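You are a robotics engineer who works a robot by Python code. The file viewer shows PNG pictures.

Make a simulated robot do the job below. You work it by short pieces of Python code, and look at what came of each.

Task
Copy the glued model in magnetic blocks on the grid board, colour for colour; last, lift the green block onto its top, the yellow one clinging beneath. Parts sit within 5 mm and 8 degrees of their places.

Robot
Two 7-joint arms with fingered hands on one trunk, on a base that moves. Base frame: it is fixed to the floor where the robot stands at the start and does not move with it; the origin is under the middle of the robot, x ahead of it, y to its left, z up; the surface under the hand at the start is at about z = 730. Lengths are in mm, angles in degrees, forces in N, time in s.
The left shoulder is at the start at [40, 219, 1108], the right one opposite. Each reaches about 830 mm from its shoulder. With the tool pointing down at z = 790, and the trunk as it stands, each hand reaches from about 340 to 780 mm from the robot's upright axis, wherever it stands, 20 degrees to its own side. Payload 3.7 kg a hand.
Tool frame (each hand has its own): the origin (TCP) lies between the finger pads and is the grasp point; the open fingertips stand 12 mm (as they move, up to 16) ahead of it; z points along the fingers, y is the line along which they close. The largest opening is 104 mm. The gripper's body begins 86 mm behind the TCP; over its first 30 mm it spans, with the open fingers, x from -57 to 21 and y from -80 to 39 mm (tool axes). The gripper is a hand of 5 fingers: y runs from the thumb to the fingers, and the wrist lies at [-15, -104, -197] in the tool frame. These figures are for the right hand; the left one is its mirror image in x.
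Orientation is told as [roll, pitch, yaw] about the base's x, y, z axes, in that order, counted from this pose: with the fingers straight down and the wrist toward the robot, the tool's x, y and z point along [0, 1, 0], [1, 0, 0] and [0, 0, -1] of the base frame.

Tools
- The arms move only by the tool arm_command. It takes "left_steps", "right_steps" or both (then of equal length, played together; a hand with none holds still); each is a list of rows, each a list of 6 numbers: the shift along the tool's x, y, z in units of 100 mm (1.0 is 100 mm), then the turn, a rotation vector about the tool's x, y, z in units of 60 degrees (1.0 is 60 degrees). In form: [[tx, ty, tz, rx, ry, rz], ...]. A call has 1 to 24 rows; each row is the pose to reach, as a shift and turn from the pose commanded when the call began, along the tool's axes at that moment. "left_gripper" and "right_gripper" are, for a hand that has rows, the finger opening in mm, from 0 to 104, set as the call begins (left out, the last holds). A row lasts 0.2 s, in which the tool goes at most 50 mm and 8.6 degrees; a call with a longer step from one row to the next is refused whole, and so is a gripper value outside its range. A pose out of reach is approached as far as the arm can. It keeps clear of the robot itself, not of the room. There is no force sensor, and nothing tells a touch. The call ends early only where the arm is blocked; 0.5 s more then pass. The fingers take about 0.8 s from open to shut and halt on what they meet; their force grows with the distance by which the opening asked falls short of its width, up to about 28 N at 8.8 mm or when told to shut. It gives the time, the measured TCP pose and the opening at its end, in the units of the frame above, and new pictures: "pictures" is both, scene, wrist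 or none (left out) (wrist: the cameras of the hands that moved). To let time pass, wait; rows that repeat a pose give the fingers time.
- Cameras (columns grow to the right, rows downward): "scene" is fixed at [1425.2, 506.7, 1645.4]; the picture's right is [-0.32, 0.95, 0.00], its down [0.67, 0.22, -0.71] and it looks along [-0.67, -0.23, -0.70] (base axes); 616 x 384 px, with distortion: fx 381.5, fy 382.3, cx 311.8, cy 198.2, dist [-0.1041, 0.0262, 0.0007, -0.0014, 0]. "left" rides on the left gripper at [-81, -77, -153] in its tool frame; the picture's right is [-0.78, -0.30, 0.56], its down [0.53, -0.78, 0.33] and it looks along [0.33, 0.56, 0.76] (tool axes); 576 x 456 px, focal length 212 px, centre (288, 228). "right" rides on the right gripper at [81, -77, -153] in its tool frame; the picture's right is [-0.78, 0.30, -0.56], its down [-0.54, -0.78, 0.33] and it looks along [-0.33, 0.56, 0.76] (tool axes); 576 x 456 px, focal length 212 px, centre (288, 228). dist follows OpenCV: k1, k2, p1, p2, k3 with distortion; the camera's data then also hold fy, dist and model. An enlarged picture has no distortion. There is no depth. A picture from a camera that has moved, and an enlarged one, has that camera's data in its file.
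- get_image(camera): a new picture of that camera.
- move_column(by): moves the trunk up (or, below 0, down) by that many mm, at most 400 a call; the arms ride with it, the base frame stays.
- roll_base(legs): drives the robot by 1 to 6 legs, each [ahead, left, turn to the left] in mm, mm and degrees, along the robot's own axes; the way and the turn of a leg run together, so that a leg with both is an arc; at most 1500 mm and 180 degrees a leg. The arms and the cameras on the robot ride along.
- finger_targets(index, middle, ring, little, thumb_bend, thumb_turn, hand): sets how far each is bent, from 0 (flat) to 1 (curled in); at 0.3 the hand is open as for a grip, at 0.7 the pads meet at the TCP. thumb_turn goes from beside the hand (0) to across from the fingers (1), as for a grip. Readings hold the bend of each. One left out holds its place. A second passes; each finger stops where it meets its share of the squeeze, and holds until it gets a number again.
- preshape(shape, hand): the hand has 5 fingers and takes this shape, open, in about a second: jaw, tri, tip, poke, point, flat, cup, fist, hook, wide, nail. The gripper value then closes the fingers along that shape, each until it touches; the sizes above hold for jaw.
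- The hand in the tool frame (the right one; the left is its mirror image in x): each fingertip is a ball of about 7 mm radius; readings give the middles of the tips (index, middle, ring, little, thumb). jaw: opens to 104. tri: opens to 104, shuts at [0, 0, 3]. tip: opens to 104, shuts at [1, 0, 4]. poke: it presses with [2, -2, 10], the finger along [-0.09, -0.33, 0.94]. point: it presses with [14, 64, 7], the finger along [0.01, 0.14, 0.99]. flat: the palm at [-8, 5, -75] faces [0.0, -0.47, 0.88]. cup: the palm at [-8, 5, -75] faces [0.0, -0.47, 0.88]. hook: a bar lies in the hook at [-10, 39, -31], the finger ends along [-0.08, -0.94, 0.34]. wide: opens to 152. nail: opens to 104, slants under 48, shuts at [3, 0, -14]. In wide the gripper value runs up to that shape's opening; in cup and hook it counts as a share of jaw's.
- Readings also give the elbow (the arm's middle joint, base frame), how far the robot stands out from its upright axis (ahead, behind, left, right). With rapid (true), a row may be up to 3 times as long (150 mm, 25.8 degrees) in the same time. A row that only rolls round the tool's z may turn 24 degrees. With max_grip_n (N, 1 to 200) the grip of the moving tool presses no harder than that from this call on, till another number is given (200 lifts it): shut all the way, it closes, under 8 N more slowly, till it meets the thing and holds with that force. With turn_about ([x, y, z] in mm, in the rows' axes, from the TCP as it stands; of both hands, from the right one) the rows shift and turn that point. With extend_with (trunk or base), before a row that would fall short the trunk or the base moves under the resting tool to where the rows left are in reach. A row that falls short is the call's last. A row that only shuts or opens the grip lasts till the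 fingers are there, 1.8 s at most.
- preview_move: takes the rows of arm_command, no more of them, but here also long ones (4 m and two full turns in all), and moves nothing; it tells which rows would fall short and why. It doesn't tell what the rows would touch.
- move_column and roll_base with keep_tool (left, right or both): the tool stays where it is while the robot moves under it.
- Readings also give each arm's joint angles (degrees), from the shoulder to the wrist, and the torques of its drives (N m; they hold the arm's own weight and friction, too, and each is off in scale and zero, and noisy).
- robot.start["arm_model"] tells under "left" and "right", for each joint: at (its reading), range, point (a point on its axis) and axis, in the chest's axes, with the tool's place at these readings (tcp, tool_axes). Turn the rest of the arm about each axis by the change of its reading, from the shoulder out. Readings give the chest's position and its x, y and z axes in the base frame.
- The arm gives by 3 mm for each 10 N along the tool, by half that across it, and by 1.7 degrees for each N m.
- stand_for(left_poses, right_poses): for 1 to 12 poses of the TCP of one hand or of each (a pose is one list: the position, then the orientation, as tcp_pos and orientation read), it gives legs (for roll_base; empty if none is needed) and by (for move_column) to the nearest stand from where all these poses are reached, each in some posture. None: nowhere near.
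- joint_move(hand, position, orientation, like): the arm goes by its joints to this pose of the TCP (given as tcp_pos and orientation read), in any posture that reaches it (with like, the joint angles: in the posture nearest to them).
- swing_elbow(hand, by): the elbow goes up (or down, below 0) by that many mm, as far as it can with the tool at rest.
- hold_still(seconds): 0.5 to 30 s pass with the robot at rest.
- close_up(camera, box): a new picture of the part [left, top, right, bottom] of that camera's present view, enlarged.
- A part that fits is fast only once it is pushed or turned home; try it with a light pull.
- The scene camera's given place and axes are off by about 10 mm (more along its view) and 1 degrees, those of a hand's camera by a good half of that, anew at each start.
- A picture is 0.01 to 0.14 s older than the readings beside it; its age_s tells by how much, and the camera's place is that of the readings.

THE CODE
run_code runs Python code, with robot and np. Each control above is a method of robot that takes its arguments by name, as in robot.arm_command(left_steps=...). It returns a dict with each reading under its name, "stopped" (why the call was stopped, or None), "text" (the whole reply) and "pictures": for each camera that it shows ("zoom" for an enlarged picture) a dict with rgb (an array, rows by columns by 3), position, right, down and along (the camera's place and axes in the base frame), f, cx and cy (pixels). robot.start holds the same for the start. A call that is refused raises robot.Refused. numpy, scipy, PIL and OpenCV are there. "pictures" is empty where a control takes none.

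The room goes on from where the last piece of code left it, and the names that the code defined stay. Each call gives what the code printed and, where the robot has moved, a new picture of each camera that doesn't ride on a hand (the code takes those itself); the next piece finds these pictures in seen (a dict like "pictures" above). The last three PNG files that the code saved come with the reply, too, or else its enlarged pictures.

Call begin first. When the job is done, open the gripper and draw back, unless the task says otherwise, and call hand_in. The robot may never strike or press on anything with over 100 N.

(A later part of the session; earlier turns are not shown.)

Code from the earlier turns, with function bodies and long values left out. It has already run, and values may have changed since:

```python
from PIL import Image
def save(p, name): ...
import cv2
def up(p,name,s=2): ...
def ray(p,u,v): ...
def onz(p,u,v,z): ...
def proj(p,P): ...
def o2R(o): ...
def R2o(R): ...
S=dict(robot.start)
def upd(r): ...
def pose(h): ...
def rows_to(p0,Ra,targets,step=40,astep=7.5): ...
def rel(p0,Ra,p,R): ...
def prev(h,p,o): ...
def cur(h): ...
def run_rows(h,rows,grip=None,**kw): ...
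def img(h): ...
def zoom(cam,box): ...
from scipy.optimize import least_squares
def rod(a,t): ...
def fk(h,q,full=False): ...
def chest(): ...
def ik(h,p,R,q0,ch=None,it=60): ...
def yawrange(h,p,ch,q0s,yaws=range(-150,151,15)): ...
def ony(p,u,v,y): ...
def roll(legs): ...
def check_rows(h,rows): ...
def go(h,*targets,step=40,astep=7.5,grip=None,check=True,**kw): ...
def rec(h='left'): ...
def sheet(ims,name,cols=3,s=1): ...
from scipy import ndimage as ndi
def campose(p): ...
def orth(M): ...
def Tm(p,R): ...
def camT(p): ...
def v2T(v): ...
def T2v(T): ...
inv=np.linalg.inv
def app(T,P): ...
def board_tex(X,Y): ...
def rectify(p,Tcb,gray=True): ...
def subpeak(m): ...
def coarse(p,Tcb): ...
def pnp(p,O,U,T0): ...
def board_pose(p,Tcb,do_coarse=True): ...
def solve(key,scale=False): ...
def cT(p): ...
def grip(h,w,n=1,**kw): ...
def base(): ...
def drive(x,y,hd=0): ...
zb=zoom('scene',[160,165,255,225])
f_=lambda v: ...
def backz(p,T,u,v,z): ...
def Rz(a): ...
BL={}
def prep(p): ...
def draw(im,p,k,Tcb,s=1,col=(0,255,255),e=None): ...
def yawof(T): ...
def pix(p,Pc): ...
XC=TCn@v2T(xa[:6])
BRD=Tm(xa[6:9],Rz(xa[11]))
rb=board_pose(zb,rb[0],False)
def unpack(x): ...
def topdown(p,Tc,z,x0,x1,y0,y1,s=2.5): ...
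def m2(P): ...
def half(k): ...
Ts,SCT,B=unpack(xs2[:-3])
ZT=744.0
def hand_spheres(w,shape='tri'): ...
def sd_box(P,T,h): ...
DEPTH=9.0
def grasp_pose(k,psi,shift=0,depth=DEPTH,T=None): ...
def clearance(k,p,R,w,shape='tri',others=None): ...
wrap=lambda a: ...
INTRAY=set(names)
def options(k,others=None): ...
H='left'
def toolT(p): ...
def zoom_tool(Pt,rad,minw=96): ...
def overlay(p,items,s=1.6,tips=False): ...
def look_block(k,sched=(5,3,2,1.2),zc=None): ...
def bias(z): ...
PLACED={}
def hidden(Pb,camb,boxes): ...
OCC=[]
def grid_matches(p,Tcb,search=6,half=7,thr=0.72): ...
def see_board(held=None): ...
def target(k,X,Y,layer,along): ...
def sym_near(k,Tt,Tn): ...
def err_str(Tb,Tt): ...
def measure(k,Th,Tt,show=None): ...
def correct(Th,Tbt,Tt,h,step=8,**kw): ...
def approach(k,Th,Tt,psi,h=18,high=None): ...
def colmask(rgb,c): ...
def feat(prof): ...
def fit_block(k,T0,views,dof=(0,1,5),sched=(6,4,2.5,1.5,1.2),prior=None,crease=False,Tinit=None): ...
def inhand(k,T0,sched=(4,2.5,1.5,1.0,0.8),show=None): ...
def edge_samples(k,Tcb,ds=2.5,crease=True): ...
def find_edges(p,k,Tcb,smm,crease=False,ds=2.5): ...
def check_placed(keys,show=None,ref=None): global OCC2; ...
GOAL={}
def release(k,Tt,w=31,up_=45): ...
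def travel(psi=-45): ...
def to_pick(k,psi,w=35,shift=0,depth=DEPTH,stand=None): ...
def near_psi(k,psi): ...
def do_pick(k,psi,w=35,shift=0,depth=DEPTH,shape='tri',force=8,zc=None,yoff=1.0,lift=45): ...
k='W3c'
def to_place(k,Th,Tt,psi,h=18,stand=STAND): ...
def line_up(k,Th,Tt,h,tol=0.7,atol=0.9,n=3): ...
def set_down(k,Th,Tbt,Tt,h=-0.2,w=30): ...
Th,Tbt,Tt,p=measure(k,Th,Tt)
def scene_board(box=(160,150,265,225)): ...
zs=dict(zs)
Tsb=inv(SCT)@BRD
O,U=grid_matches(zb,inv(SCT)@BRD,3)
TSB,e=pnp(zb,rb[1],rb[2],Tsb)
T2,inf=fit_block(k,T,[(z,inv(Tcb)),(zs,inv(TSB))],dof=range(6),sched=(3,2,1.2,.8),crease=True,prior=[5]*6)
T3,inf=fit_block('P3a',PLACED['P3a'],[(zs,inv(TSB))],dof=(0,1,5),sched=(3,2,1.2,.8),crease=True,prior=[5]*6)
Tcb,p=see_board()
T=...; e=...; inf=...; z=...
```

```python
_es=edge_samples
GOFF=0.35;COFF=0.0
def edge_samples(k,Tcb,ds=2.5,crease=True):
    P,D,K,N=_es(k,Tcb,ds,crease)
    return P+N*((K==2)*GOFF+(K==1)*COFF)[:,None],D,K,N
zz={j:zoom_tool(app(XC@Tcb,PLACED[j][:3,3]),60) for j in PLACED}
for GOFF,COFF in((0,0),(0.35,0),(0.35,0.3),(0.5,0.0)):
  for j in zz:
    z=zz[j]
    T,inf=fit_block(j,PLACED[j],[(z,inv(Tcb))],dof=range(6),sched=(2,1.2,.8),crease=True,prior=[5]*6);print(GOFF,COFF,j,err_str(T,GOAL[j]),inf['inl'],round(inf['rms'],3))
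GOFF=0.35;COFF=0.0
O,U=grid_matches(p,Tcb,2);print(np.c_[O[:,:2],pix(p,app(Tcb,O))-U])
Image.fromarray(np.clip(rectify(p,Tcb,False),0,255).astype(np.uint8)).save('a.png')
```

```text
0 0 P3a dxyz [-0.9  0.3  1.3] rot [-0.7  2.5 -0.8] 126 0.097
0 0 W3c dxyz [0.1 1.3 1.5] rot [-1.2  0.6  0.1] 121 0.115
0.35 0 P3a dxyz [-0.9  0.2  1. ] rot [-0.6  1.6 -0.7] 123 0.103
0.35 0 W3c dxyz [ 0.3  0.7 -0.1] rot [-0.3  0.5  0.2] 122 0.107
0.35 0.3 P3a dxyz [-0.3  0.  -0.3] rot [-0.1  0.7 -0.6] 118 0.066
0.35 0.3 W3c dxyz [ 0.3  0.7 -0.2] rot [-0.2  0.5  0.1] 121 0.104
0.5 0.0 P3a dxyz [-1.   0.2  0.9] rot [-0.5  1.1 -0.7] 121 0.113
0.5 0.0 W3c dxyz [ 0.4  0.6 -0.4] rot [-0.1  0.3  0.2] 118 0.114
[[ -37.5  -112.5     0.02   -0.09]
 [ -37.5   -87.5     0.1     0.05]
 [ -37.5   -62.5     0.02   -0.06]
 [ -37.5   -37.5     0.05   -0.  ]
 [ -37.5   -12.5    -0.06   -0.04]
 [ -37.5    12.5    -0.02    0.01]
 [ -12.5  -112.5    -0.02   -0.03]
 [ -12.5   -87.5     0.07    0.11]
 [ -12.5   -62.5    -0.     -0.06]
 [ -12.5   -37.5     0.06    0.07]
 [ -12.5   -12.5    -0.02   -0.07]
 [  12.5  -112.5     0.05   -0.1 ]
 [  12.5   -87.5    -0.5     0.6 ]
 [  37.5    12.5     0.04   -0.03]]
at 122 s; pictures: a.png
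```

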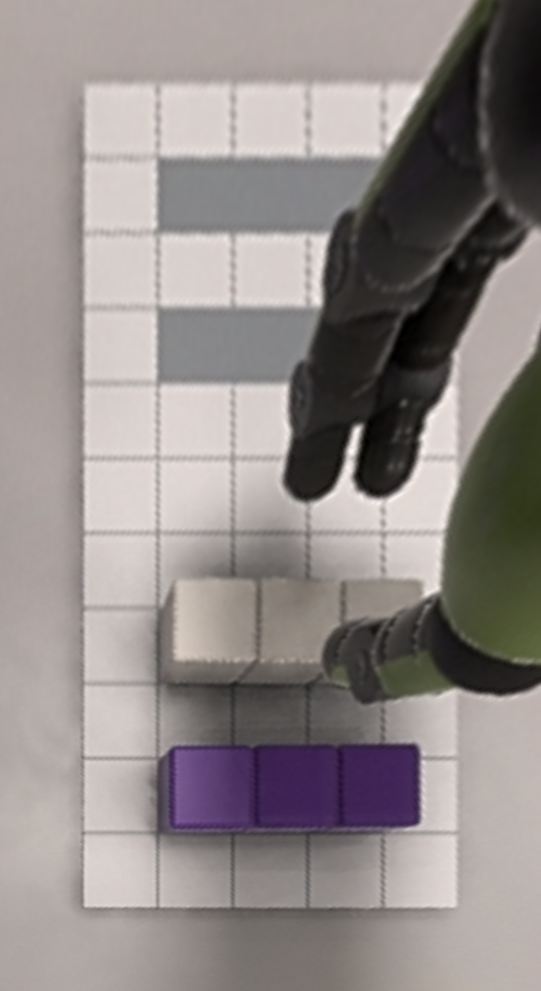

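```python
GOFF=0.35;COFF=0.3
GP=[];GD=[]
def inpatch(X,Y): return abs(X)<38.5 and any(abs(Y-yc)<13.5 for yc in(-100,-50,50,100))
for X in np.arange(-37.5,38,25):
    for Yc in np.arange(-125,126,25):
        for t in(-7,-3.5,0,3.5,7):
            if not inpatch(X,Yc+t): GP.append([X,Yc+t,0]);GD.append([0,1,0])
for Y in np.arange(-112.5,113,25):
    for Xc in np.arange(-50,51,25):
        for t in(-7,-3.5,0,3.5,7):
            if not inpatch(Xc+t,Y): GP.append([Xc+t,Y,0]);GD.append([1,0,0])
GP=np.array(GP,float);GD=np.array(GD,float);GN=GD[:,[1,0,2]]
def grid_lines(p,Tcb,smm,occ):
    camb=inv(Tcb)[:3,3];vis=np.ones(len(GP),bool)
    for o in(-3,0,3): vis&=~hidden(GP+GN*o,camb,occ)
    P,D,N=GP[vis],GD[vis],GN[vis]
    st=0.2;os=np.arange(-int((smm+3)/st),int((smm+3)/st)+1)*st
    if 'g32' not in p: p['g32']=p['rgb'].astype(np.float32)
    prof=0
    for w in(-1.5,-.75,0,.75,1.5):
        Q=pix(p,app(Tcb,P[:,None,:]+N[:,None,:]*os[None,:,None]+D[:,None,:]*w)).astype(np.float32)
        prof=prof+cv2.remap(p['g32'],Q[...,0],Q[...,1],cv2.INTER_CUBIC,borderValue=0)/5
    L=prof.mean(2);Ls=ndi.gaussian_filter1d(L,2.5,axis=1);m=int(2.4/st)
    a=Ls[:,:-2*m];b=Ls[:,2*m:];c=Ls[:,m:-m];o2=os[m:-m]
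    rid=((a+b)/2-c)/((a+b)/2+10);good=(abs(a-b)<0.5*((a+b)/2-c)+3)&(np.minimum(a,b)>60)&colmask(prof,'W')[:,m:-m]
    sco=rid*good;j=np.clip(np.argmax(sco,1),1,len(o2)-2);i=np.arange(len(j))
    den=rid[i,j-1]-2*rid[i,j]+rid[i,j+1];ok=(sco[i,j]>0.035)&(den<0)&(rid[i,j]>=rid[i,j-1])&(rid[i,j]>=rid[i,j+1])&(L.min(1)>25)
    off=o2[j]+st*0.5*(rid[i,j-1]-rid[i,j+1])/np.minimum(den,-1e-9)
    u=pix(p,app(Tcb,P));t=pix(p,app(Tcb,P+D))-u;t/=np.linalg.norm(t,axis=1)[:,None];n=np.stack([t[:,1],-t[:,0]],1)
    return P[ok],n[ok],pix(p,app(Tcb,P+N*off[:,None]))[ok]
def fit_board(p,T0,occ,pr=(2.0,0.15),sched=(5,3,1.5)):
    Tcb=T0
    for s in sched:
        P,n,U=grid_lines(p,Tcb,s,occ)
        if len(P)<20: raise RuntimeError('board not seen %d'%len(P))
        def res(v):
            T=Tcb@v2T(v);dc=T2v(T@inv(T0))
            return np.r_[np.sum(n*(pix(p,app(T,P))-U),1)/0.25,dc[:3]/pr[0],dc[3:]/pr[1]]
        r=least_squares(res,np.zeros(6),loss='cauchy',f_scale=1.0 if s<4 else 4);Tcb=Tcb@v2T(r.x)
    sd=np.sqrt(np.diag(np.linalg.pinv(r.jac.T@r.jac)))
    return Tcb,len(P),0.25*np.median(abs(r.fun[:-6])),sd
def see_board(held=None):
    p=dict(img(H));T0=inv(cT(p))@BRD
    occ=list(PLACED.items())
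    if held: occ.append((held[0],inv(T0)@inv(XC)@held[1]))
    Tcb,n,e,sd=fit_board(p,T0,occ)
    print(' board n',n,'med %.2f'%e,'sd',sd[:3].round(1),'world',T2v(cT(p)@Tcb).round(2))
    return Tcb,p
PLACED.update(check_placed([k,'P3a']))
def do_pick(k,psi,w=35,shift=0,depth=DEPTH,shape='tri',force=8,zc=None,yoff=1.0,lift=45):
    zc=ZT if zc is None else zc;dzs=[]
    def look(sched=(5,3,2,1.2)):
        Tt_=Tm(*cur(H));z=zoom_tool(app(inv(Tt_),BL[k][:3,3]),22+12.5*int(k[1])*1.05)
        T0=BL[k].copy();T0[2,3]=zc
        T,inf=fit_block(k,T0,[(z,cT(z))],dof=(0,1,5),sched=sched,crease=True)
        T2,inf2=fit_block(k,T,[(z,cT(z))],dof=(0,1,2,5),sched=(1.2,.8),crease=True,prior=[5,5,2.0,5,5,5])
        print(' look',k,T[:3,3].round(1),round(yawof(T),1),'inl %d/%d'%(inf['inl'],inf['tot']),'dz %.1f'%inf2['x'][2],'tool-cmd',bias(z)[0].round(1))
        if inf['inl']<0.35*inf['tot'] or np.linalg.norm((T-BL[k])[:2,3])>5 or abs(inf2['x'][2])>3.5:
            Image.fromarray(overlay(z,[(k,inv(cT(z))@T)],1.6,True)).save('a.png');raise RuntimeError('doubtful fit')
        BL[k]=T;Tm_=T2.copy();Tm_[:3,3]=0.35*T[:3,3]+0.65*T2[:3,3]
        return Tm_,z
    for h,st in((20,12),(0,7)):
        T,z=look();b,_=bias(z);psi=near_psi(k,psi);p_,R_=grasp_pose(k,psi,shift,depth,T);p_=p_+R_[:,1]*yoff
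        if h==0: print(' clearance',clearance(k,p_,R_,w,shape))
        go(H,(p_-b+[0,0,h],R_),step=st)
    want=np.array([-shift,-yoff,12.5-depth+3.7])
    for i in range(2):
        T,z=look((3,2,1.2));Th0=inv(toolT(z))@T;e=Th0[:3,3]-want;print(' before closing, off by',e.round(1))
        if np.abs(e).max()<1.3 or i==1: break
        if np.abs(e).max()>4: raise RuntimeError('off centre')
        go(H,(cur(H)[0]+R_@e,R_))
    im1=overlay(z,[(k,inv(cT(z))@T)],1,True)
    grip(H,0,1,max_grip_n=force)
    go(H,(cur(H)[0]+[0,0,15],R_),step=5);go(H,(cur(H)[0]+[0,0,lift-15],R_),step=12)
    Th,z,inf=inhand(k,Th0)
    sheet([im1,overlay(z,[(k,inv(XC)@Th)],1)],'a.png',2,1.2)
    if inf['inl']<0.35*inf['tot']: raise RuntimeError('doubtful grip')
    return Th
k='R3b'
to_pick(k,52);Th=do_pick(k,52)
```

```text
board n 179 med 0.03 sd [0.1 0.1 0.1] world [ 613.55 -150.9   733.86   -0.07   -0.07   -1.82]
 placed W3c dxyz [0.4 0.7 0. ] rot [0.  0.  0.4] inl 121/152 rms 0.12
 placed P3a dxyz [-0.3  0.   0. ] rot [ 0.   0.  -0.6] inl 120/136 rms 0.09
 look R3b [835.5 562.9 744. ] -38.0 inl 108/152 dz 0.1 tool-cmd [ 4.   1.  -2.4]
 look R3b [834.2 563.8 744. ] -38.0 inl 110/152 dz -0.0 tool-cmd [ 2.1  1.2 -0.5]
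 clearance (23.1, 'rim')
 look R3b [835.7 563.9 744. ] -37.8 inl 110/152 dz 0.0 tool-cmd [ 2.7  3.  -1.7]
 before closing, off by [-1.7 -0.7 -1.2]
 look R3b [835.9 563.9 744. ] -37.7 inl 110/152 dz 0.2 tool-cmd [ 2.7  3.  -1.7]
 before closing, off by [-0.3  0.1 -0.1]
 inhand R3b [ 0.1 -0.   5.6] rot [ 1.1  2.  -0.2] inl 102/152 rms 0.11 w 22.2
at 141 s; pictures: scene, a.png
```

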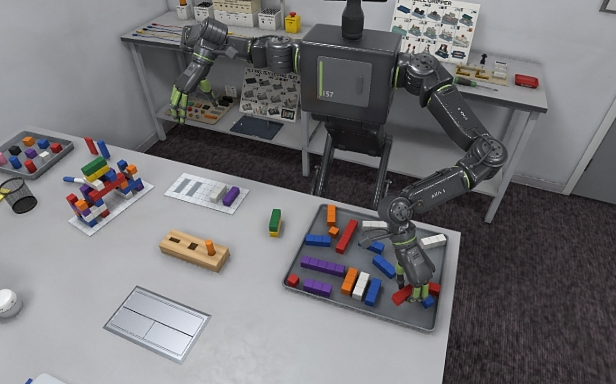

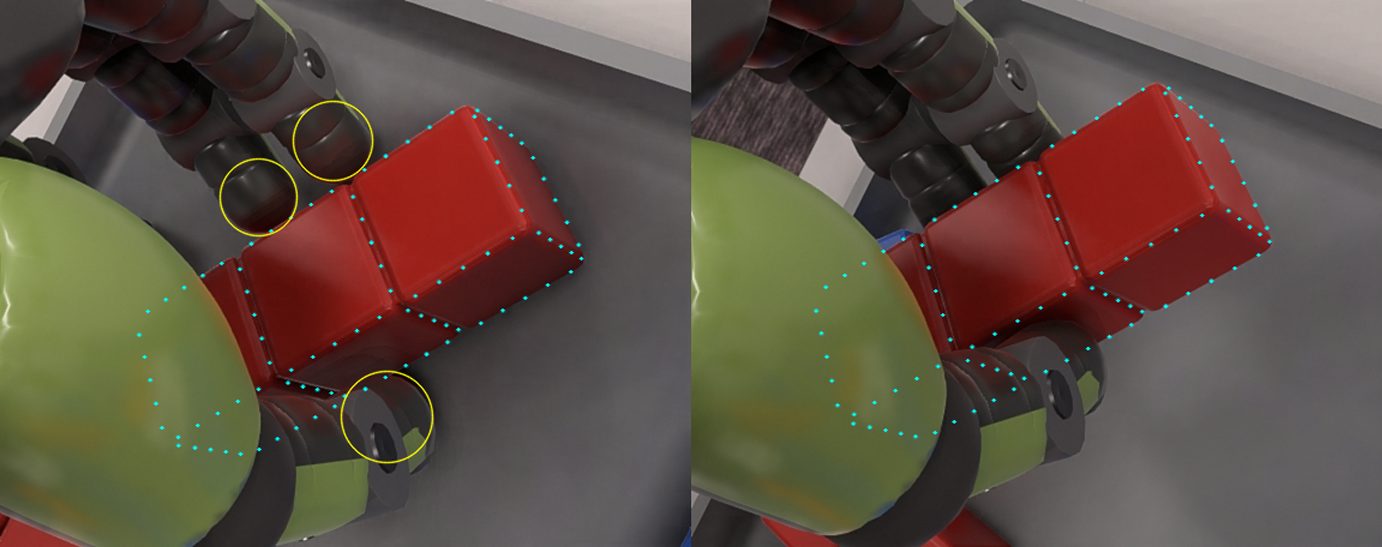

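```python
def place0(k,Th,Tt,psi,w=30):
    to_place(k,Th,Tt,psi,h=30)
    Th,Tbt,Tt,p=measure(k,Th,Tt);correct(Th,Tbt,Tt,3)
    Th,Tbt,Tt=line_up(k,Th,Tt,3)
    correct(Th,Tbt,Tt,0.2)
    Th,Tbt,Tt,p=measure(k,Th,Tt);e=(Tbt@Th)[:3,3]-Tt[:3,3]
    if e[2]>1.6 or np.linalg.norm(e[:2])>1.5: raise RuntimeError('not seated')
    release(k,Tt,w)
    return Th
Tt=target(k,0,-50,0,'X')
place0(k,Th,Tt,-90)
PLACED.update(check_placed([k],'b.png'))
```

```text
inhand R3b [ 0.1 -0.4  6.1] rot [ 0.3  0.1 -0.3] inl 92/152 rms 0.13 w 21.1
 board n 178 med 0.03 sd [0.  0.  0.1] world [ 614.35 -151.25  733.13   -0.06    0.05   -1.69]
 held vs target dxyz [ 0.2  1.4 30.9] rot [-1.   1.7 -0.1]
 inhand R3b [ 0.2 -0.3  6.7] rot [-1.1  0.3  0.1] inl 100/152 rms 0.14 w 21.1
 board n 156 med 0.02 sd [0.  0.  0.1] world [ 615.05 -149.81  733.91   -0.01   -0.02   -1.71]
 held vs target dxyz [-1.1  1.4  0.5] rot [-1.2  0.2 -0.5]
 inhand R3b [-0.2 -0.4  6.7] rot [-1.1 -1.4  1.4] inl 97/152 rms 0.14 w 21.7
 board n 163 med 0.02 sd [0.  0.  0.1] world [ 613.7  -149.68  733.21    0.09    0.03   -1.64]
 held vs target dxyz [0.7 1.2 4.3] rot [ 0.   1.4 -0.9]
 inhand R3b [-0.2 -0.4  6.6] rot [-1.1 -1.3  1.4] inl 98/152 rms 0.14 w 21.7
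 board n 159 med 0.03 sd [0.  0.  0.1] world [ 614.06 -149.62  732.86    0.09    0.06   -1.69]
 held vs target dxyz [-0.8 -0.8  3.8] rot [-0.2 -0.  -0.2]
 inhand R3b [ 0.1 -0.4  6.7] rot [-1.5 -0.6  1. ] inl 98/152 rms 0.15 w 21.7
 board n 153 med 0.03 sd [0.  0.  0.1] world [ 614.6  -150.04  733.34    0.02    0.07   -1.71]
 held vs target dxyz [-0.9 -0.6  0.1] rot [-0.6 -0.7  0.1]
 open 30.0 [[-9.3, 22.6, 4.2], [8.3, 22.1, 4.2], [0.1, -22.9, 2.1]]
 board n 178 med 0.04 sd [0.  0.  0.1] world [ 614.7  -149.44  733.92    0.13    0.06   -1.67]
 placed R3b dxyz [-1.1 -0.2  0. ] rot [ 0.   0.  -0.1] inl 119/152 rms 0.17
at 160 s; pictures: scene, b.png
```

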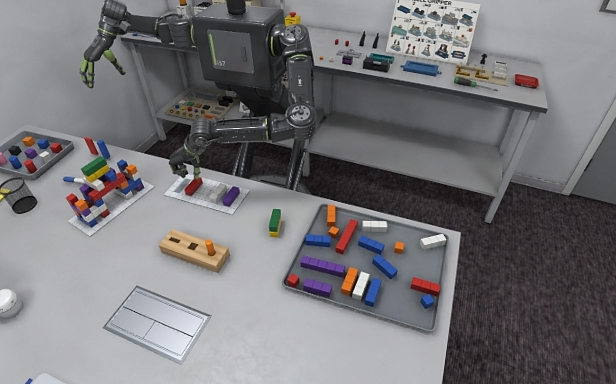

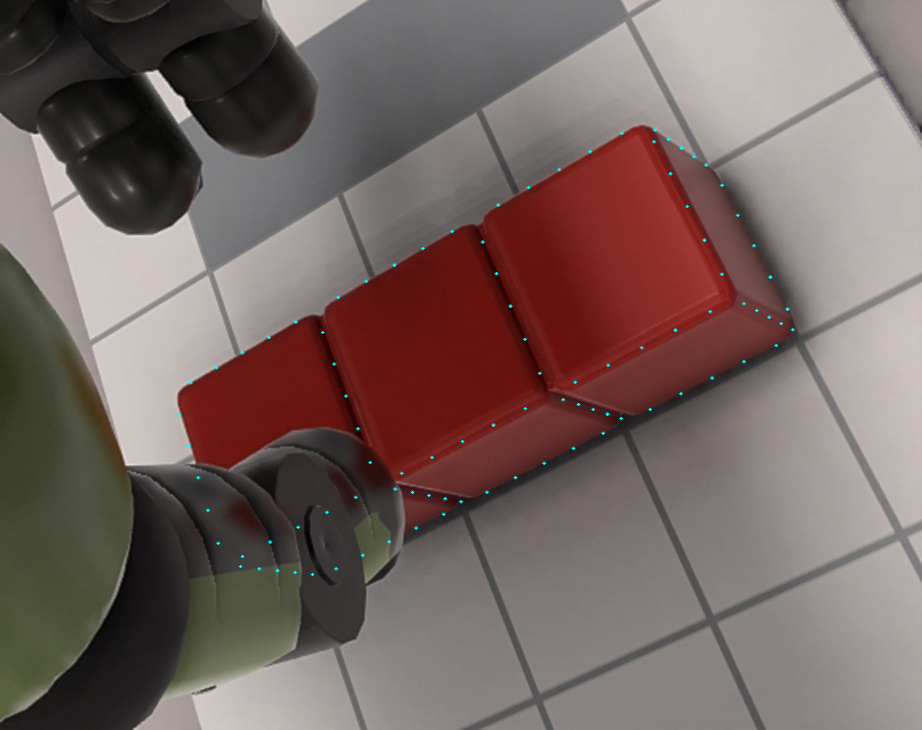

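```python
def place0(k,Th,Tt,psi,w=30):
    to_place(k,Th,Tt,psi,h=30)
    Th,Tbt,Tt,p=measure(k,Th,Tt);correct(Th,Tbt,Tt,10)
    Th,Tbt,Tt,p=measure(k,Th,Tt);correct(Th,Tbt,Tt,3,step=4)
    Th,Tbt,Tt=line_up(k,Th,Tt,3)
    correct(Th,Tbt,Tt,0.2)
    Th,Tbt,Tt,p=measure(k,Th,Tt);e=(Tbt@Th)[:3,3]-Tt[:3,3]
    if e[2]>1.6 or np.linalg.norm(e[:2])>1.5: raise RuntimeError('not seated')
    release(k,Tt,w)
    return Th
k='B3b'
to_pick(k,-11);Th=do_pick(k,-11)
Tt=target(k,0,-100,0,'X')
place0(k,Th,Tt,-90)
PLACED.update(check_placed([k,'R3b'],'b.png'))
```

```text
look B3b [670.8 442.6 744. ] 78.8 inl 118/152 dz -0.0 tool-cmd [-0.5  0.   0.5]
 look B3b [670.8 442.3 744. ] 78.7 inl 107/152 dz -0.0 tool-cmd [ 0.8  0.2 -0.3]
 clearance (10.8, 'B3c')
 look B3b [671.  441.5 744. ] 78.8 inl 108/152 dz 0.1 tool-cmd [ 1.3 -0.7 -0.7]
 before closing, off by [-0.  -0.3 -0.4]
 inhand B3b [0.4 0.5 7.1] rot [ 0.6 -0.8 -0.3] inl 72/152 rms 0.09 w 19.7
 inhand B3b [-0.  -0.1  6.8] rot [ 0.8 -0.3 -1.2] inl 101/152 rms 0.14 w 19.8
 board n 150 med 0.02 sd [0.  0.  0.1] world [ 613.97 -150.22  733.5     0.03    0.06   -1.64]
 held vs target dxyz [-0.4  3.1 30.2] rot [ 0.2 -0.8  0.6]
 inhand B3b [-0.1 -0.1  6.7] rot [ 0.5 -0.2 -1.2] inl 100/152 rms 0.13 w 19.8
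 board n 135 med 0.03 sd [0.  0.  0.1] world [ 614.1  -150.19  734.26   -0.02   -0.     -1.72]
 held vs target dxyz [-0.5 -1.2 10. ] rot [-0.1 -0.   0.1]
 inhand B3b [-0.1 -0.1  6.7] rot [ 0.4 -0.2 -1.2] inl 96/152 rms 0.13 w 19.8
 board n 135 med 0.03 sd [0.  0.  0.1] world [ 614.41 -150.41  733.58   -0.07    0.02   -1.68]
 held vs target dxyz [-1.9 -0.6  3. ] rot [-0.3 -0.1  0.1]
 inhand B3b [-0.1 -0.1  6.7] rot [ 0.3 -0.3 -1.2] inl 98/152 rms 0.13 w 19.8
 board n 137 med 0.02 sd [0.  0.  0.1] world [ 614.23 -150.89  733.26   -0.09   -0.     -1.66]
 held vs target dxyz [0.2 0.7 2.4] rot [ 0.1  0.2 -0. ]
 inhand B3b [-0.1 -0.1  6.7] rot [ 0.3 -0.2 -1.2] inl 98/152 rms 0.13 w 19.8
 board n 136 med 0.03 sd [0.  0.  0.1] world [ 614.2  -150.58  732.97   -0.07    0.11   -1.59]
 held vs target dxyz [ 0.2 -0.6  3.2] rot [-0.2  0.1 -0. ]
 inhand B3b [-0.  -0.1  6.7] rot [ 0.4 -0.2 -1.2] inl 97/152 rms 0.13 w 19.7
 board n 136 med 0.02 sd [0.  0.  0.1] world [ 613.44 -149.29  733.28   -0.01    0.08   -1.63]
 held vs target dxyz [0.6 0.3 0. ] rot [ 0.1 -0.4  0.1]
 open 29.4 [[-9.1, 21.9, 3.4], [7.8, 22.1, 4.3], [-0.4, -23.2, 3.2]]
 board n 158 med 0.04 sd [0.  0.  0.1] world [ 613.09 -149.65  732.45   -0.04   -0.01   -1.63]
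 placed B3b dxyz [0.6 0.4 0. ] rot [ 0.   0.  -0.6] inl 119/152 rms 0.15
 placed R3b dxyz [-1.  -0.3  0. ] rot [ 0.   0.  -0.2] inl 137/152 rms 0.13
at 193 s; pictures: scene, a.png, b.png
```

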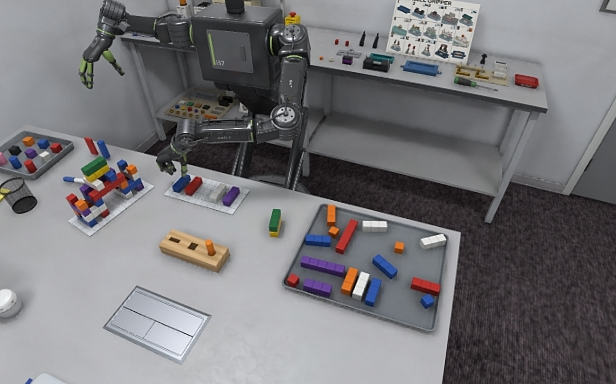

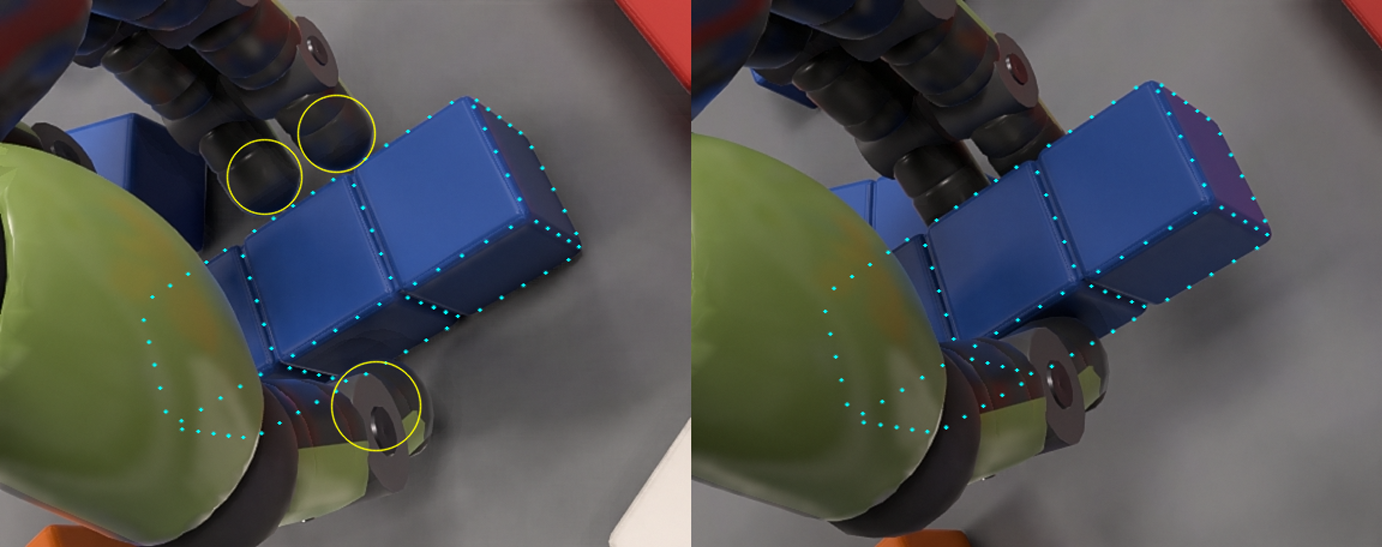

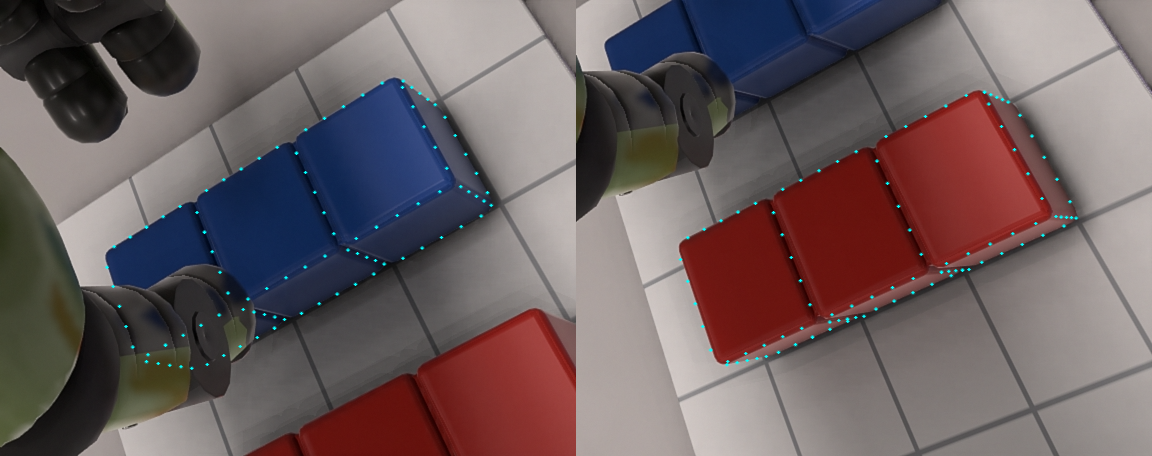

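```python
for s in(-10,-15,-18,-21,-24): print(s,clearance('R3a',*grasp_pose('R3a',-3,s),33),clearance('R3a',*grasp_pose('R3a',-3,s,7.5),33))
for d in(9,7): print(d,clearance('R3a',*grasp_pose('R3a',-93,0,d),83))
for j in sorted(INTRAY): print(j,options(j))
```

```text
-10 (-6.2, 'B1') (-5.4, 'B1')
-15 (-4.1, 'B1') (-2.9, 'B1')
-18 (-2.3, 'B1') (-1.4, 'B1')
-21 (0.1, 'B1') (0.7, 'B1')
-24 (2.8, 'B1') (3.3, 'B1')
9 (0.1, 'rim')
7 (1.8, 'rim')
B1 [('a', -48, (1.1, 'rim')), ('a', 132, (-7.8, 'R3a')), ('e', 42, (-1.8, 'rim')), ('e', -138, (-4.6, 'R3a'))]
B3a [('a', 12, (19.6, 'O1a')), ('a', -168, (11.0, 'O1a')), ('e', 102, (-0.0, 'R5')), ('e', -78, (-1.4, 'rim'))]
B3c [('a', -32, (7.0, 'B3d')), ('a', 148, (17.7, 'O1b')), ('e', 58, (18.3, 'R3a')), ('e', -122, (32.0, 'R3a'))]
B3d [('a', -94, (-12.1, 'W3d')), ('a', 86, (-10.7, 'W3d')), ('e', -4, (1.4, 'rim')), ('e', 176, (1.8, 'rim'))]
O1a [('a', -12, (-8.2, 'B3a')), ('a', 168, (-7.9, 'B3a')), ('e', 78, (-10.4, 'R5')), ('e', -102, (-6.3, 'R5'))]
O1b [('a', -88, (32.0, 'B3c')), ('a', 92, (22.3, 'W3b')), ('e', 2, (26.6, 'B3c')), ('e', -178, (33.3, 'W3a'))]
O3a [('a', -74, (7.6, 'rim')), ('a', 106, (10.3, 'rim')), ('e', 16, (-6.7, 'O1a')), ('e', -164, (-1.8, 'rim'))]
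O3b [('a', -93, (-12.0, 'W3d')), ('a', 87, (-14.3, 'W3d')), ('e', -3, (7.4, 'W3d')), ('e', 177, (12.6, 'W3d'))]
P3b [('a', 0, (-1.8, 'rim')), ('a', -180, (-1.3, 'rim')), ('e', 90, (-2.8, 'O3b')), ('e', -90, (-4.6, 'R1'))]
P5 [('a', 1, (8.9, 'P3b')), ('a', -179, (21.1, 'P3b'))]
R1 [('a', -105, (-2.2, 'P3b')), ('a', 75, (-9.8, 'P3b')), ('e', -15, (-1.8, 'rim')), ('e', 165, (-1.3, 'rim'))]
R3a [('a', -3, (-9.8, 'B1')), ('a', 177, (-0.2, 'B1')), ('e', 87, (0.3, 'rim')), ('e', -93, (0.7, 'rim'))]
R5 [('a', -96, (-9.8, 'O1a')), ('a', 84, (-6.8, 'O1a'))]
W3a [('a', 16, (6.3, 'rim')), ('a', -164, (4.0, 'rim')), ('e', 106, (-2.8, 'R5')), ('e', -74, (-7.1, 'R5'))]
W3b [('a', 33, (8.2, 'rim')), ('a', -147, (5.8, 'rim')), ('e', 123, (-1.8, 'rim')), ('e', -57, (-1.3, 'rim'))]
W3d [('a', -94, (-14.4, 'O3b')), ('a', 86, (-12.2, 'B3d')), ('e', -4, (8.1, 'rim')), ('e', 176, (8.7, 'O3b'))]
at 193 s; pictures: none, as the robot has not moved
```

```python
def put_in_tray(k,Th,xy,th,w=35):
    Tw=sym_near(k,Tm([xy[0],xy[1],ZT],Rz(th)),Tm(*cur(H))@Th);C=Tw@inv(Th)
    go(H,(C[:3,3]+[0,0,max(40,cur(H)[0][2]-C[2,3])],C[:3,:3]),step=20);go(H,(C[:3,3]+[0,0,10],C[:3,:3]),step=10)
    bs=[]
    Th,z,inf=inhand(k,Th);b,_=bias(z);C=Tw@inv(Th)
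    go(H,(C[:3,3]-b+[0,0,0.3],C[:3,:3]),step=4)
    grip(H,w,3);p0,R=cur(H);go(H,(p0+[0,0,20],R),step=7);go(H,(p0+[0,0,45],R),step=20)
    BL[k]=Tw
k='R3a'
to_pick(k,-3,w=33,shift=-24,depth=8);Th=do_pick(k,-3,w=33,shift=-24,depth=8,lift=35)
```

```text
look R3a [767. 615. 744.] 86.9 inl 79/152 dz 0.4 tool-cmd [-0.3 -0.8 -2. ]
 look R3a [768.4 615.8 744. ] 86.8 inl 70/152 dz 0.6 tool-cmd [1.8 1.1 0.7]
 clearance (3.2, 'B1')
 look R3a [766.3 613.9 744. ] 87.3 inl 73/152 dz -1.0 tool-cmd [-0.5  0.1 -2.5]
 before closing, off by [-0.5  1.  -2.1]
 look R3a [767.  615.6 744. ] 86.9 inl 71/152 dz 0.1 tool-cmd [-0.9  1.2 -1. ]
 before closing, off by [0.4 0.6 0.7]
 inhand R3a [24.4 -0.7  8.9] rot [ 1.  -0.9 -1.8] inl 61/152 rms 0.09 w 20.2
at 210 s; pictures: scene, a.png
```

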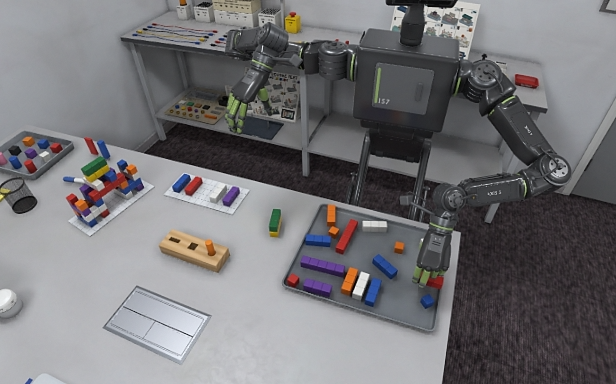

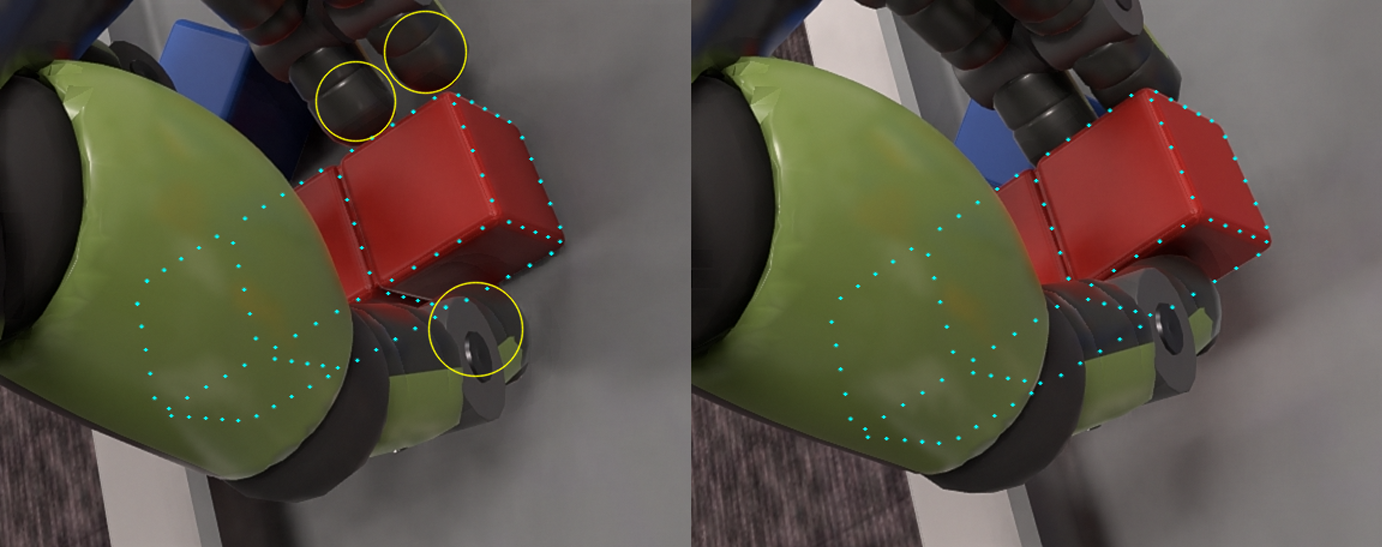

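```python
put_in_tray(k,Th,(715,598),90)
p_,R_=grasp_pose(k,0,0);go(H,(p_+[0,0,45],R_))
Th=do_pick(k,0)
Tt=target(k,-25,75,1,'Y')
to_place(k,Th,Tt,0,h=35)
Th,Tbt,Tt,p=measure(k,Th,Tt);correct(Th,Tbt,Tt,18)
Th,Tbt,Tt,p=measure(k,Th,Tt,'b.png')
up(p,'c.png',1.6);print(S['left_joint angles'])
```

```text
inhand R3a [24.3 -0.8  8.5] rot [ 1.1 -2.6 -0.7] inl 65/152 rms 0.10 w 21.2
 look R3a [716.4 597.7 744. ] 90.0 inl 120/152 dz 0.1 tool-cmd [-0.4 -1.2 -0.7]
 look R3a [716.8 596.8 744. ] 90.1 inl 116/152 dz 0.1 tool-cmd [-0.8  0.3 -1.9]
 clearance (31.1, 'B1')
 look R3a [716.6 598.  744. ] 89.9 inl 112/152 dz -0.1 tool-cmd [-1.6  1.4 -1.6]
 before closing, off by [0.1 0.7 0.4]
 inhand R3a [ 0.3 -0.4  7.1] rot [-0.  -0.5 -1.5] inl 100/152 rms 0.11 w 20.1
 inhand R3a [ 0.6 -0.7  7.5] rot [-0.3 -0.7  0.5] inl 101/152 rms 0.12 w 19.1
 board n 193 med 0.03 sd [0.1 0.  0.1] world [ 613.15 -149.37  733.19    0.01   -0.05   -1.7 ]
 held vs target dxyz [ 2.1 -1.2 34.7] rot [-0.3  0.  -2.3]
 inhand R3a [ 0.6 -0.8  7.5] rot [-0.1 -0.5  0.2] inl 103/152 rms 0.13 w 19.1
 board n 194 med 0.03 sd [0.1 0.  0.1] world [ 612.26 -149.97  734.2    -0.06   -0.04   -1.77]
 held vs target dxyz [-0.1 -0.  19.8] rot [ 0.2 -0.2  0.2]
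[55.6, 35.2, -82.2, 123.6, 23.1, -89.5, 80.6]
at 236 s; pictures: scene, a.png, b.png, c.png
```

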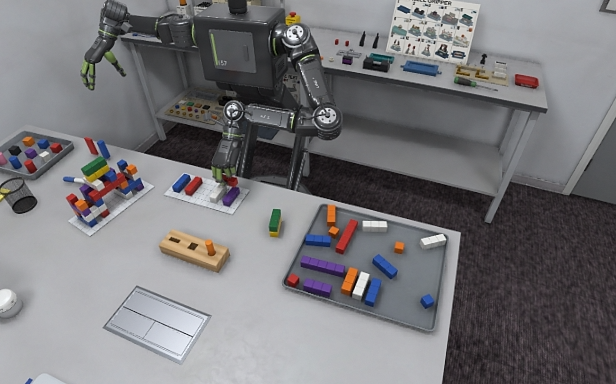

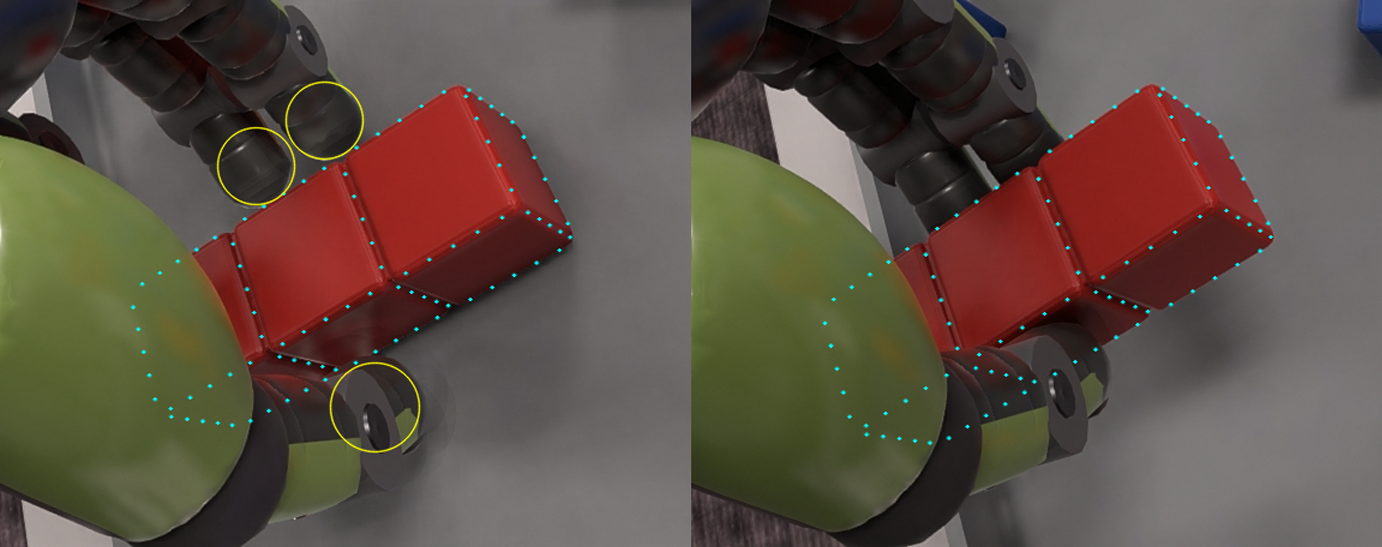

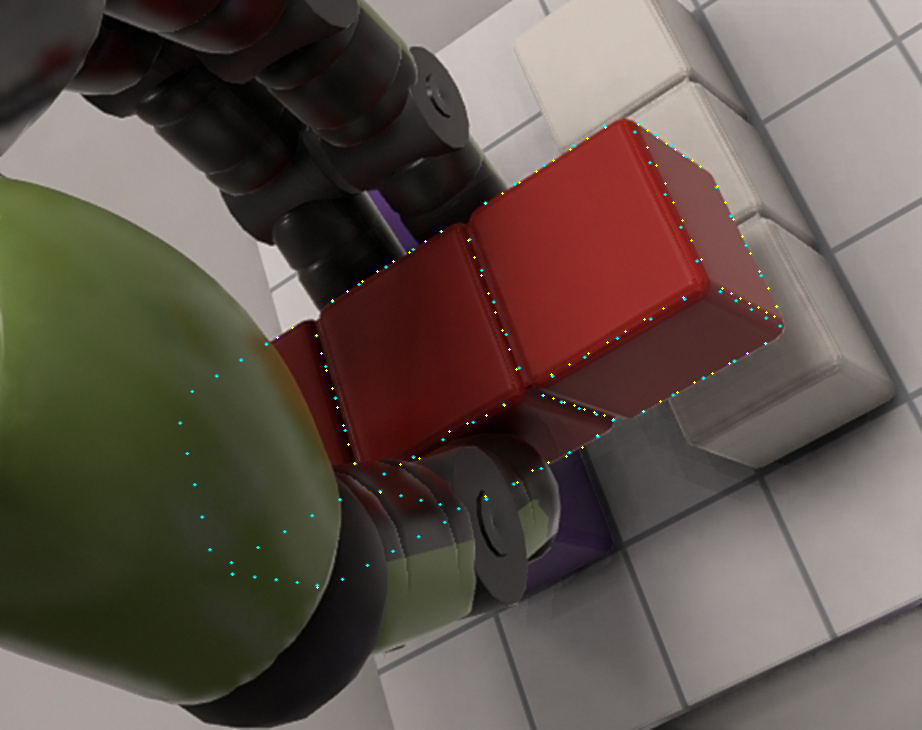

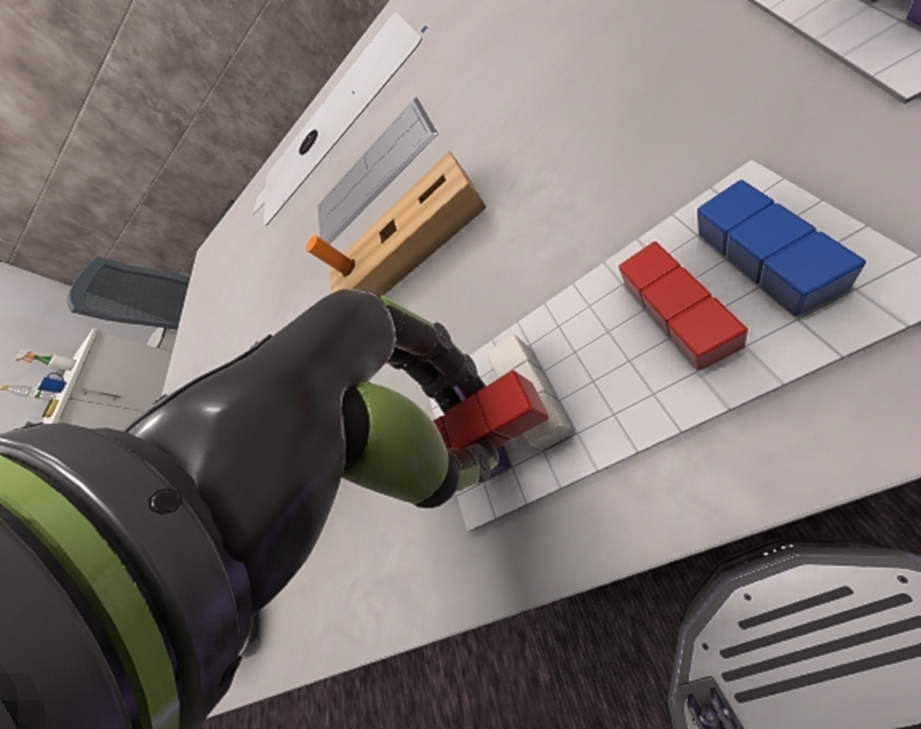

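```python
correct(Th,Tbt,Tt,10)
Th,Tbt,Tt=line_up(k,Th,Tt,10)
zs1=zoom('scene',[190,160,254,212])
q=check_placed(['W3c'])
if np.abs(q['W3c'][:3,3]-PLACED['W3c'][:3,3]).max()<0.8:
    correct(Th,Tbt,Tt,0.3,step=4)
    Th,Tbt,Tt,p=measure(k,Th,Tt,'b.png')
zs2=zoom('scene',[190,160,254,212]);sheet([zs1['rgb'],zs2['rgb']],'a.png',2,1.4)
```

```text
inhand R3a [ 0.6 -0.8  7.4] rot [ 0.3 -0.8  0.7] inl 101/152 rms 0.13 w 19.1
 board n 194 med 0.03 sd [0.1 0.  0.1] world [ 613.76 -150.38  733.11   -0.06   -0.03   -1.7 ]
 held vs target dxyz [0.8 0.  9.6] rot [-0.1  0.2 -0.2]
 inhand R3a [ 0.3 -0.8  7.6] rot [ 0.5 -1.4  0.2] inl 99/152 rms 0.13 w 18.3
 board n 195 med 0.03 sd [0.1 0.  0.1] world [ 612.31 -150.9   733.32   -0.02   -0.02   -1.73]
 held vs target dxyz [-0.3  0.4  8.6] rot [-0.7  0.4  0.3]
 inhand R3a [ 0.2 -0.9  7.6] rot [ 0.7 -1.4 -0.3] inl 101/152 rms 0.13 w 18.4
 board n 195 med 0.03 sd [0.1 0.  0.1] world [ 612.69 -150.94  732.55   -0.08    0.06   -1.69]
 held vs target dxyz [-0.1 -0.2 10.1] rot [-0.   0.4  0.8]
 board n 194 med 0.03 sd [0.1 0.  0.1] world [ 612.68 -150.94  732.55   -0.07    0.06   -1.68]
 placed W3c dxyz [0.3 0.7 0. ] rot [0.  0.  0.3] inl 122/152 rms 0.11
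 inhand R3a [ 0.2 -0.9  7.6] rot [ 0.9 -1.4 -0.5] inl 102/152 rms 0.14 w 18.4
 board n 192 med 0.02 sd [0.1 0.  0.1] world [ 612.54 -149.73  733.87    0.03    0.01   -1.66]
 held vs target dxyz [-0.5  0.3  2.2] rot [ 0.  -0.   0.1]
at 238 s; pictures: scene, b.png, a.png
```

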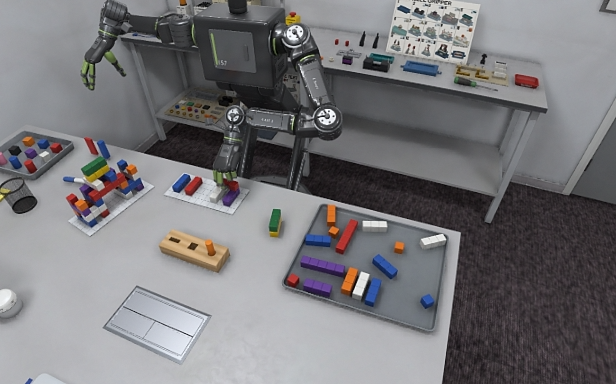

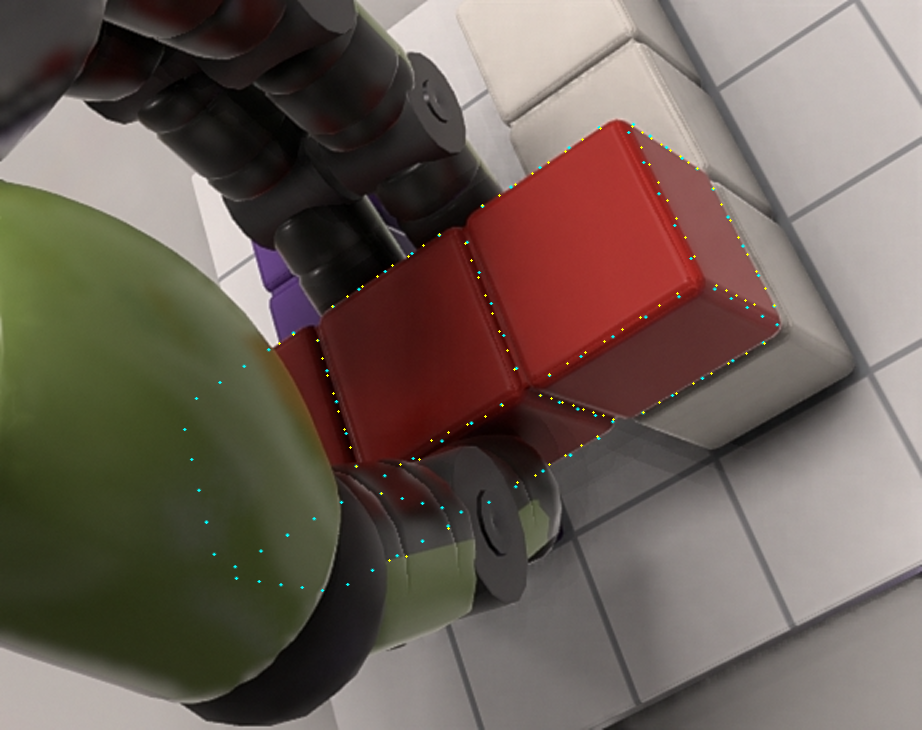

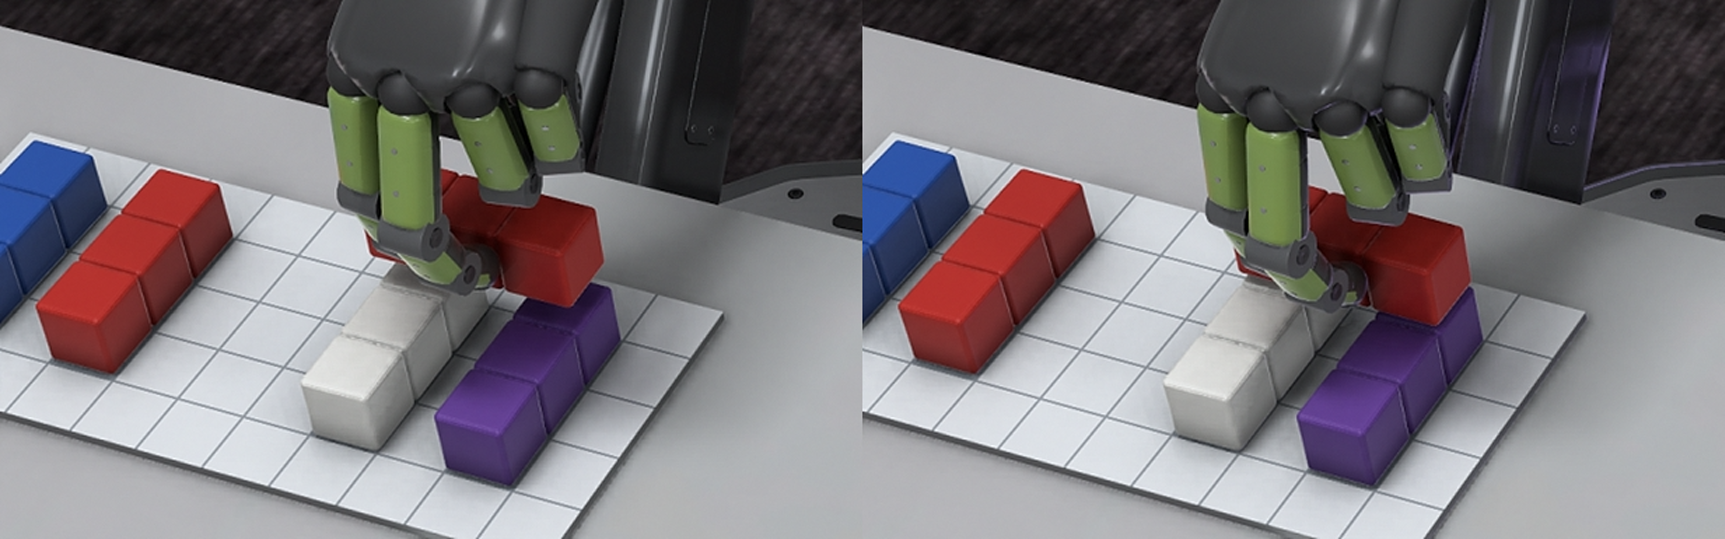

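```python
correct(Th,Tbt,Tt,0.0,step=4)
Th,Tbt,Tt,p=measure(k,Th,Tt);e=(Tbt@Th)[:3,3]-Tt[:3,3]
if e[2]>1.2:
    correct(Th,Tbt,Tt,0.0,step=4);Th,Tbt,Tt,p=measure(k,Th,Tt)
release(k,Tt,31)
PLACED.update(check_placed([k,'W3c','P3a'],'b.png'))
up(zoom('scene',[190,160,254,212]),'a.png',1.5)
```

```text
inhand R3a [ 0.3 -0.7  7.6] rot [ 0.5 -1.  -0.2] inl 103/152 rms 0.12 w 18.5
 board n 192 med 0.03 sd [0.1 0.  0.1] world [ 611.81 -151.65  733.11   -0.12    0.08   -1.71]
 held vs target dxyz [-0.7 -0.8 -0.2] rot [ 0.4 -0.4 -0.1]
 open 30.7 [[-8.3, 21.9, 3.4], [8.5, 22.7, 4.7], [0.1, -23.8, 2.9]]
 board n 210 med 0.03 sd [0.1 0.  0.1] world [ 612.89 -149.81  732.57    0.02   -0.04   -1.75]
 placed R3a dxyz [-0.9 -0.9  0. ] rot [ 0.   0.  -0.3] inl 118/152 rms 0.13
 placed W3c dxyz [0.3 0.7 0. ] rot [0.  0.  0.3] inl 113/121 rms 0.14
 placed P3a dxyz [-0.3 -0.2  0. ] rot [ 0.   0.  -0.4] inl 61/98 rms 0.14
at 244 s; pictures: scene, b.png, a.png
```

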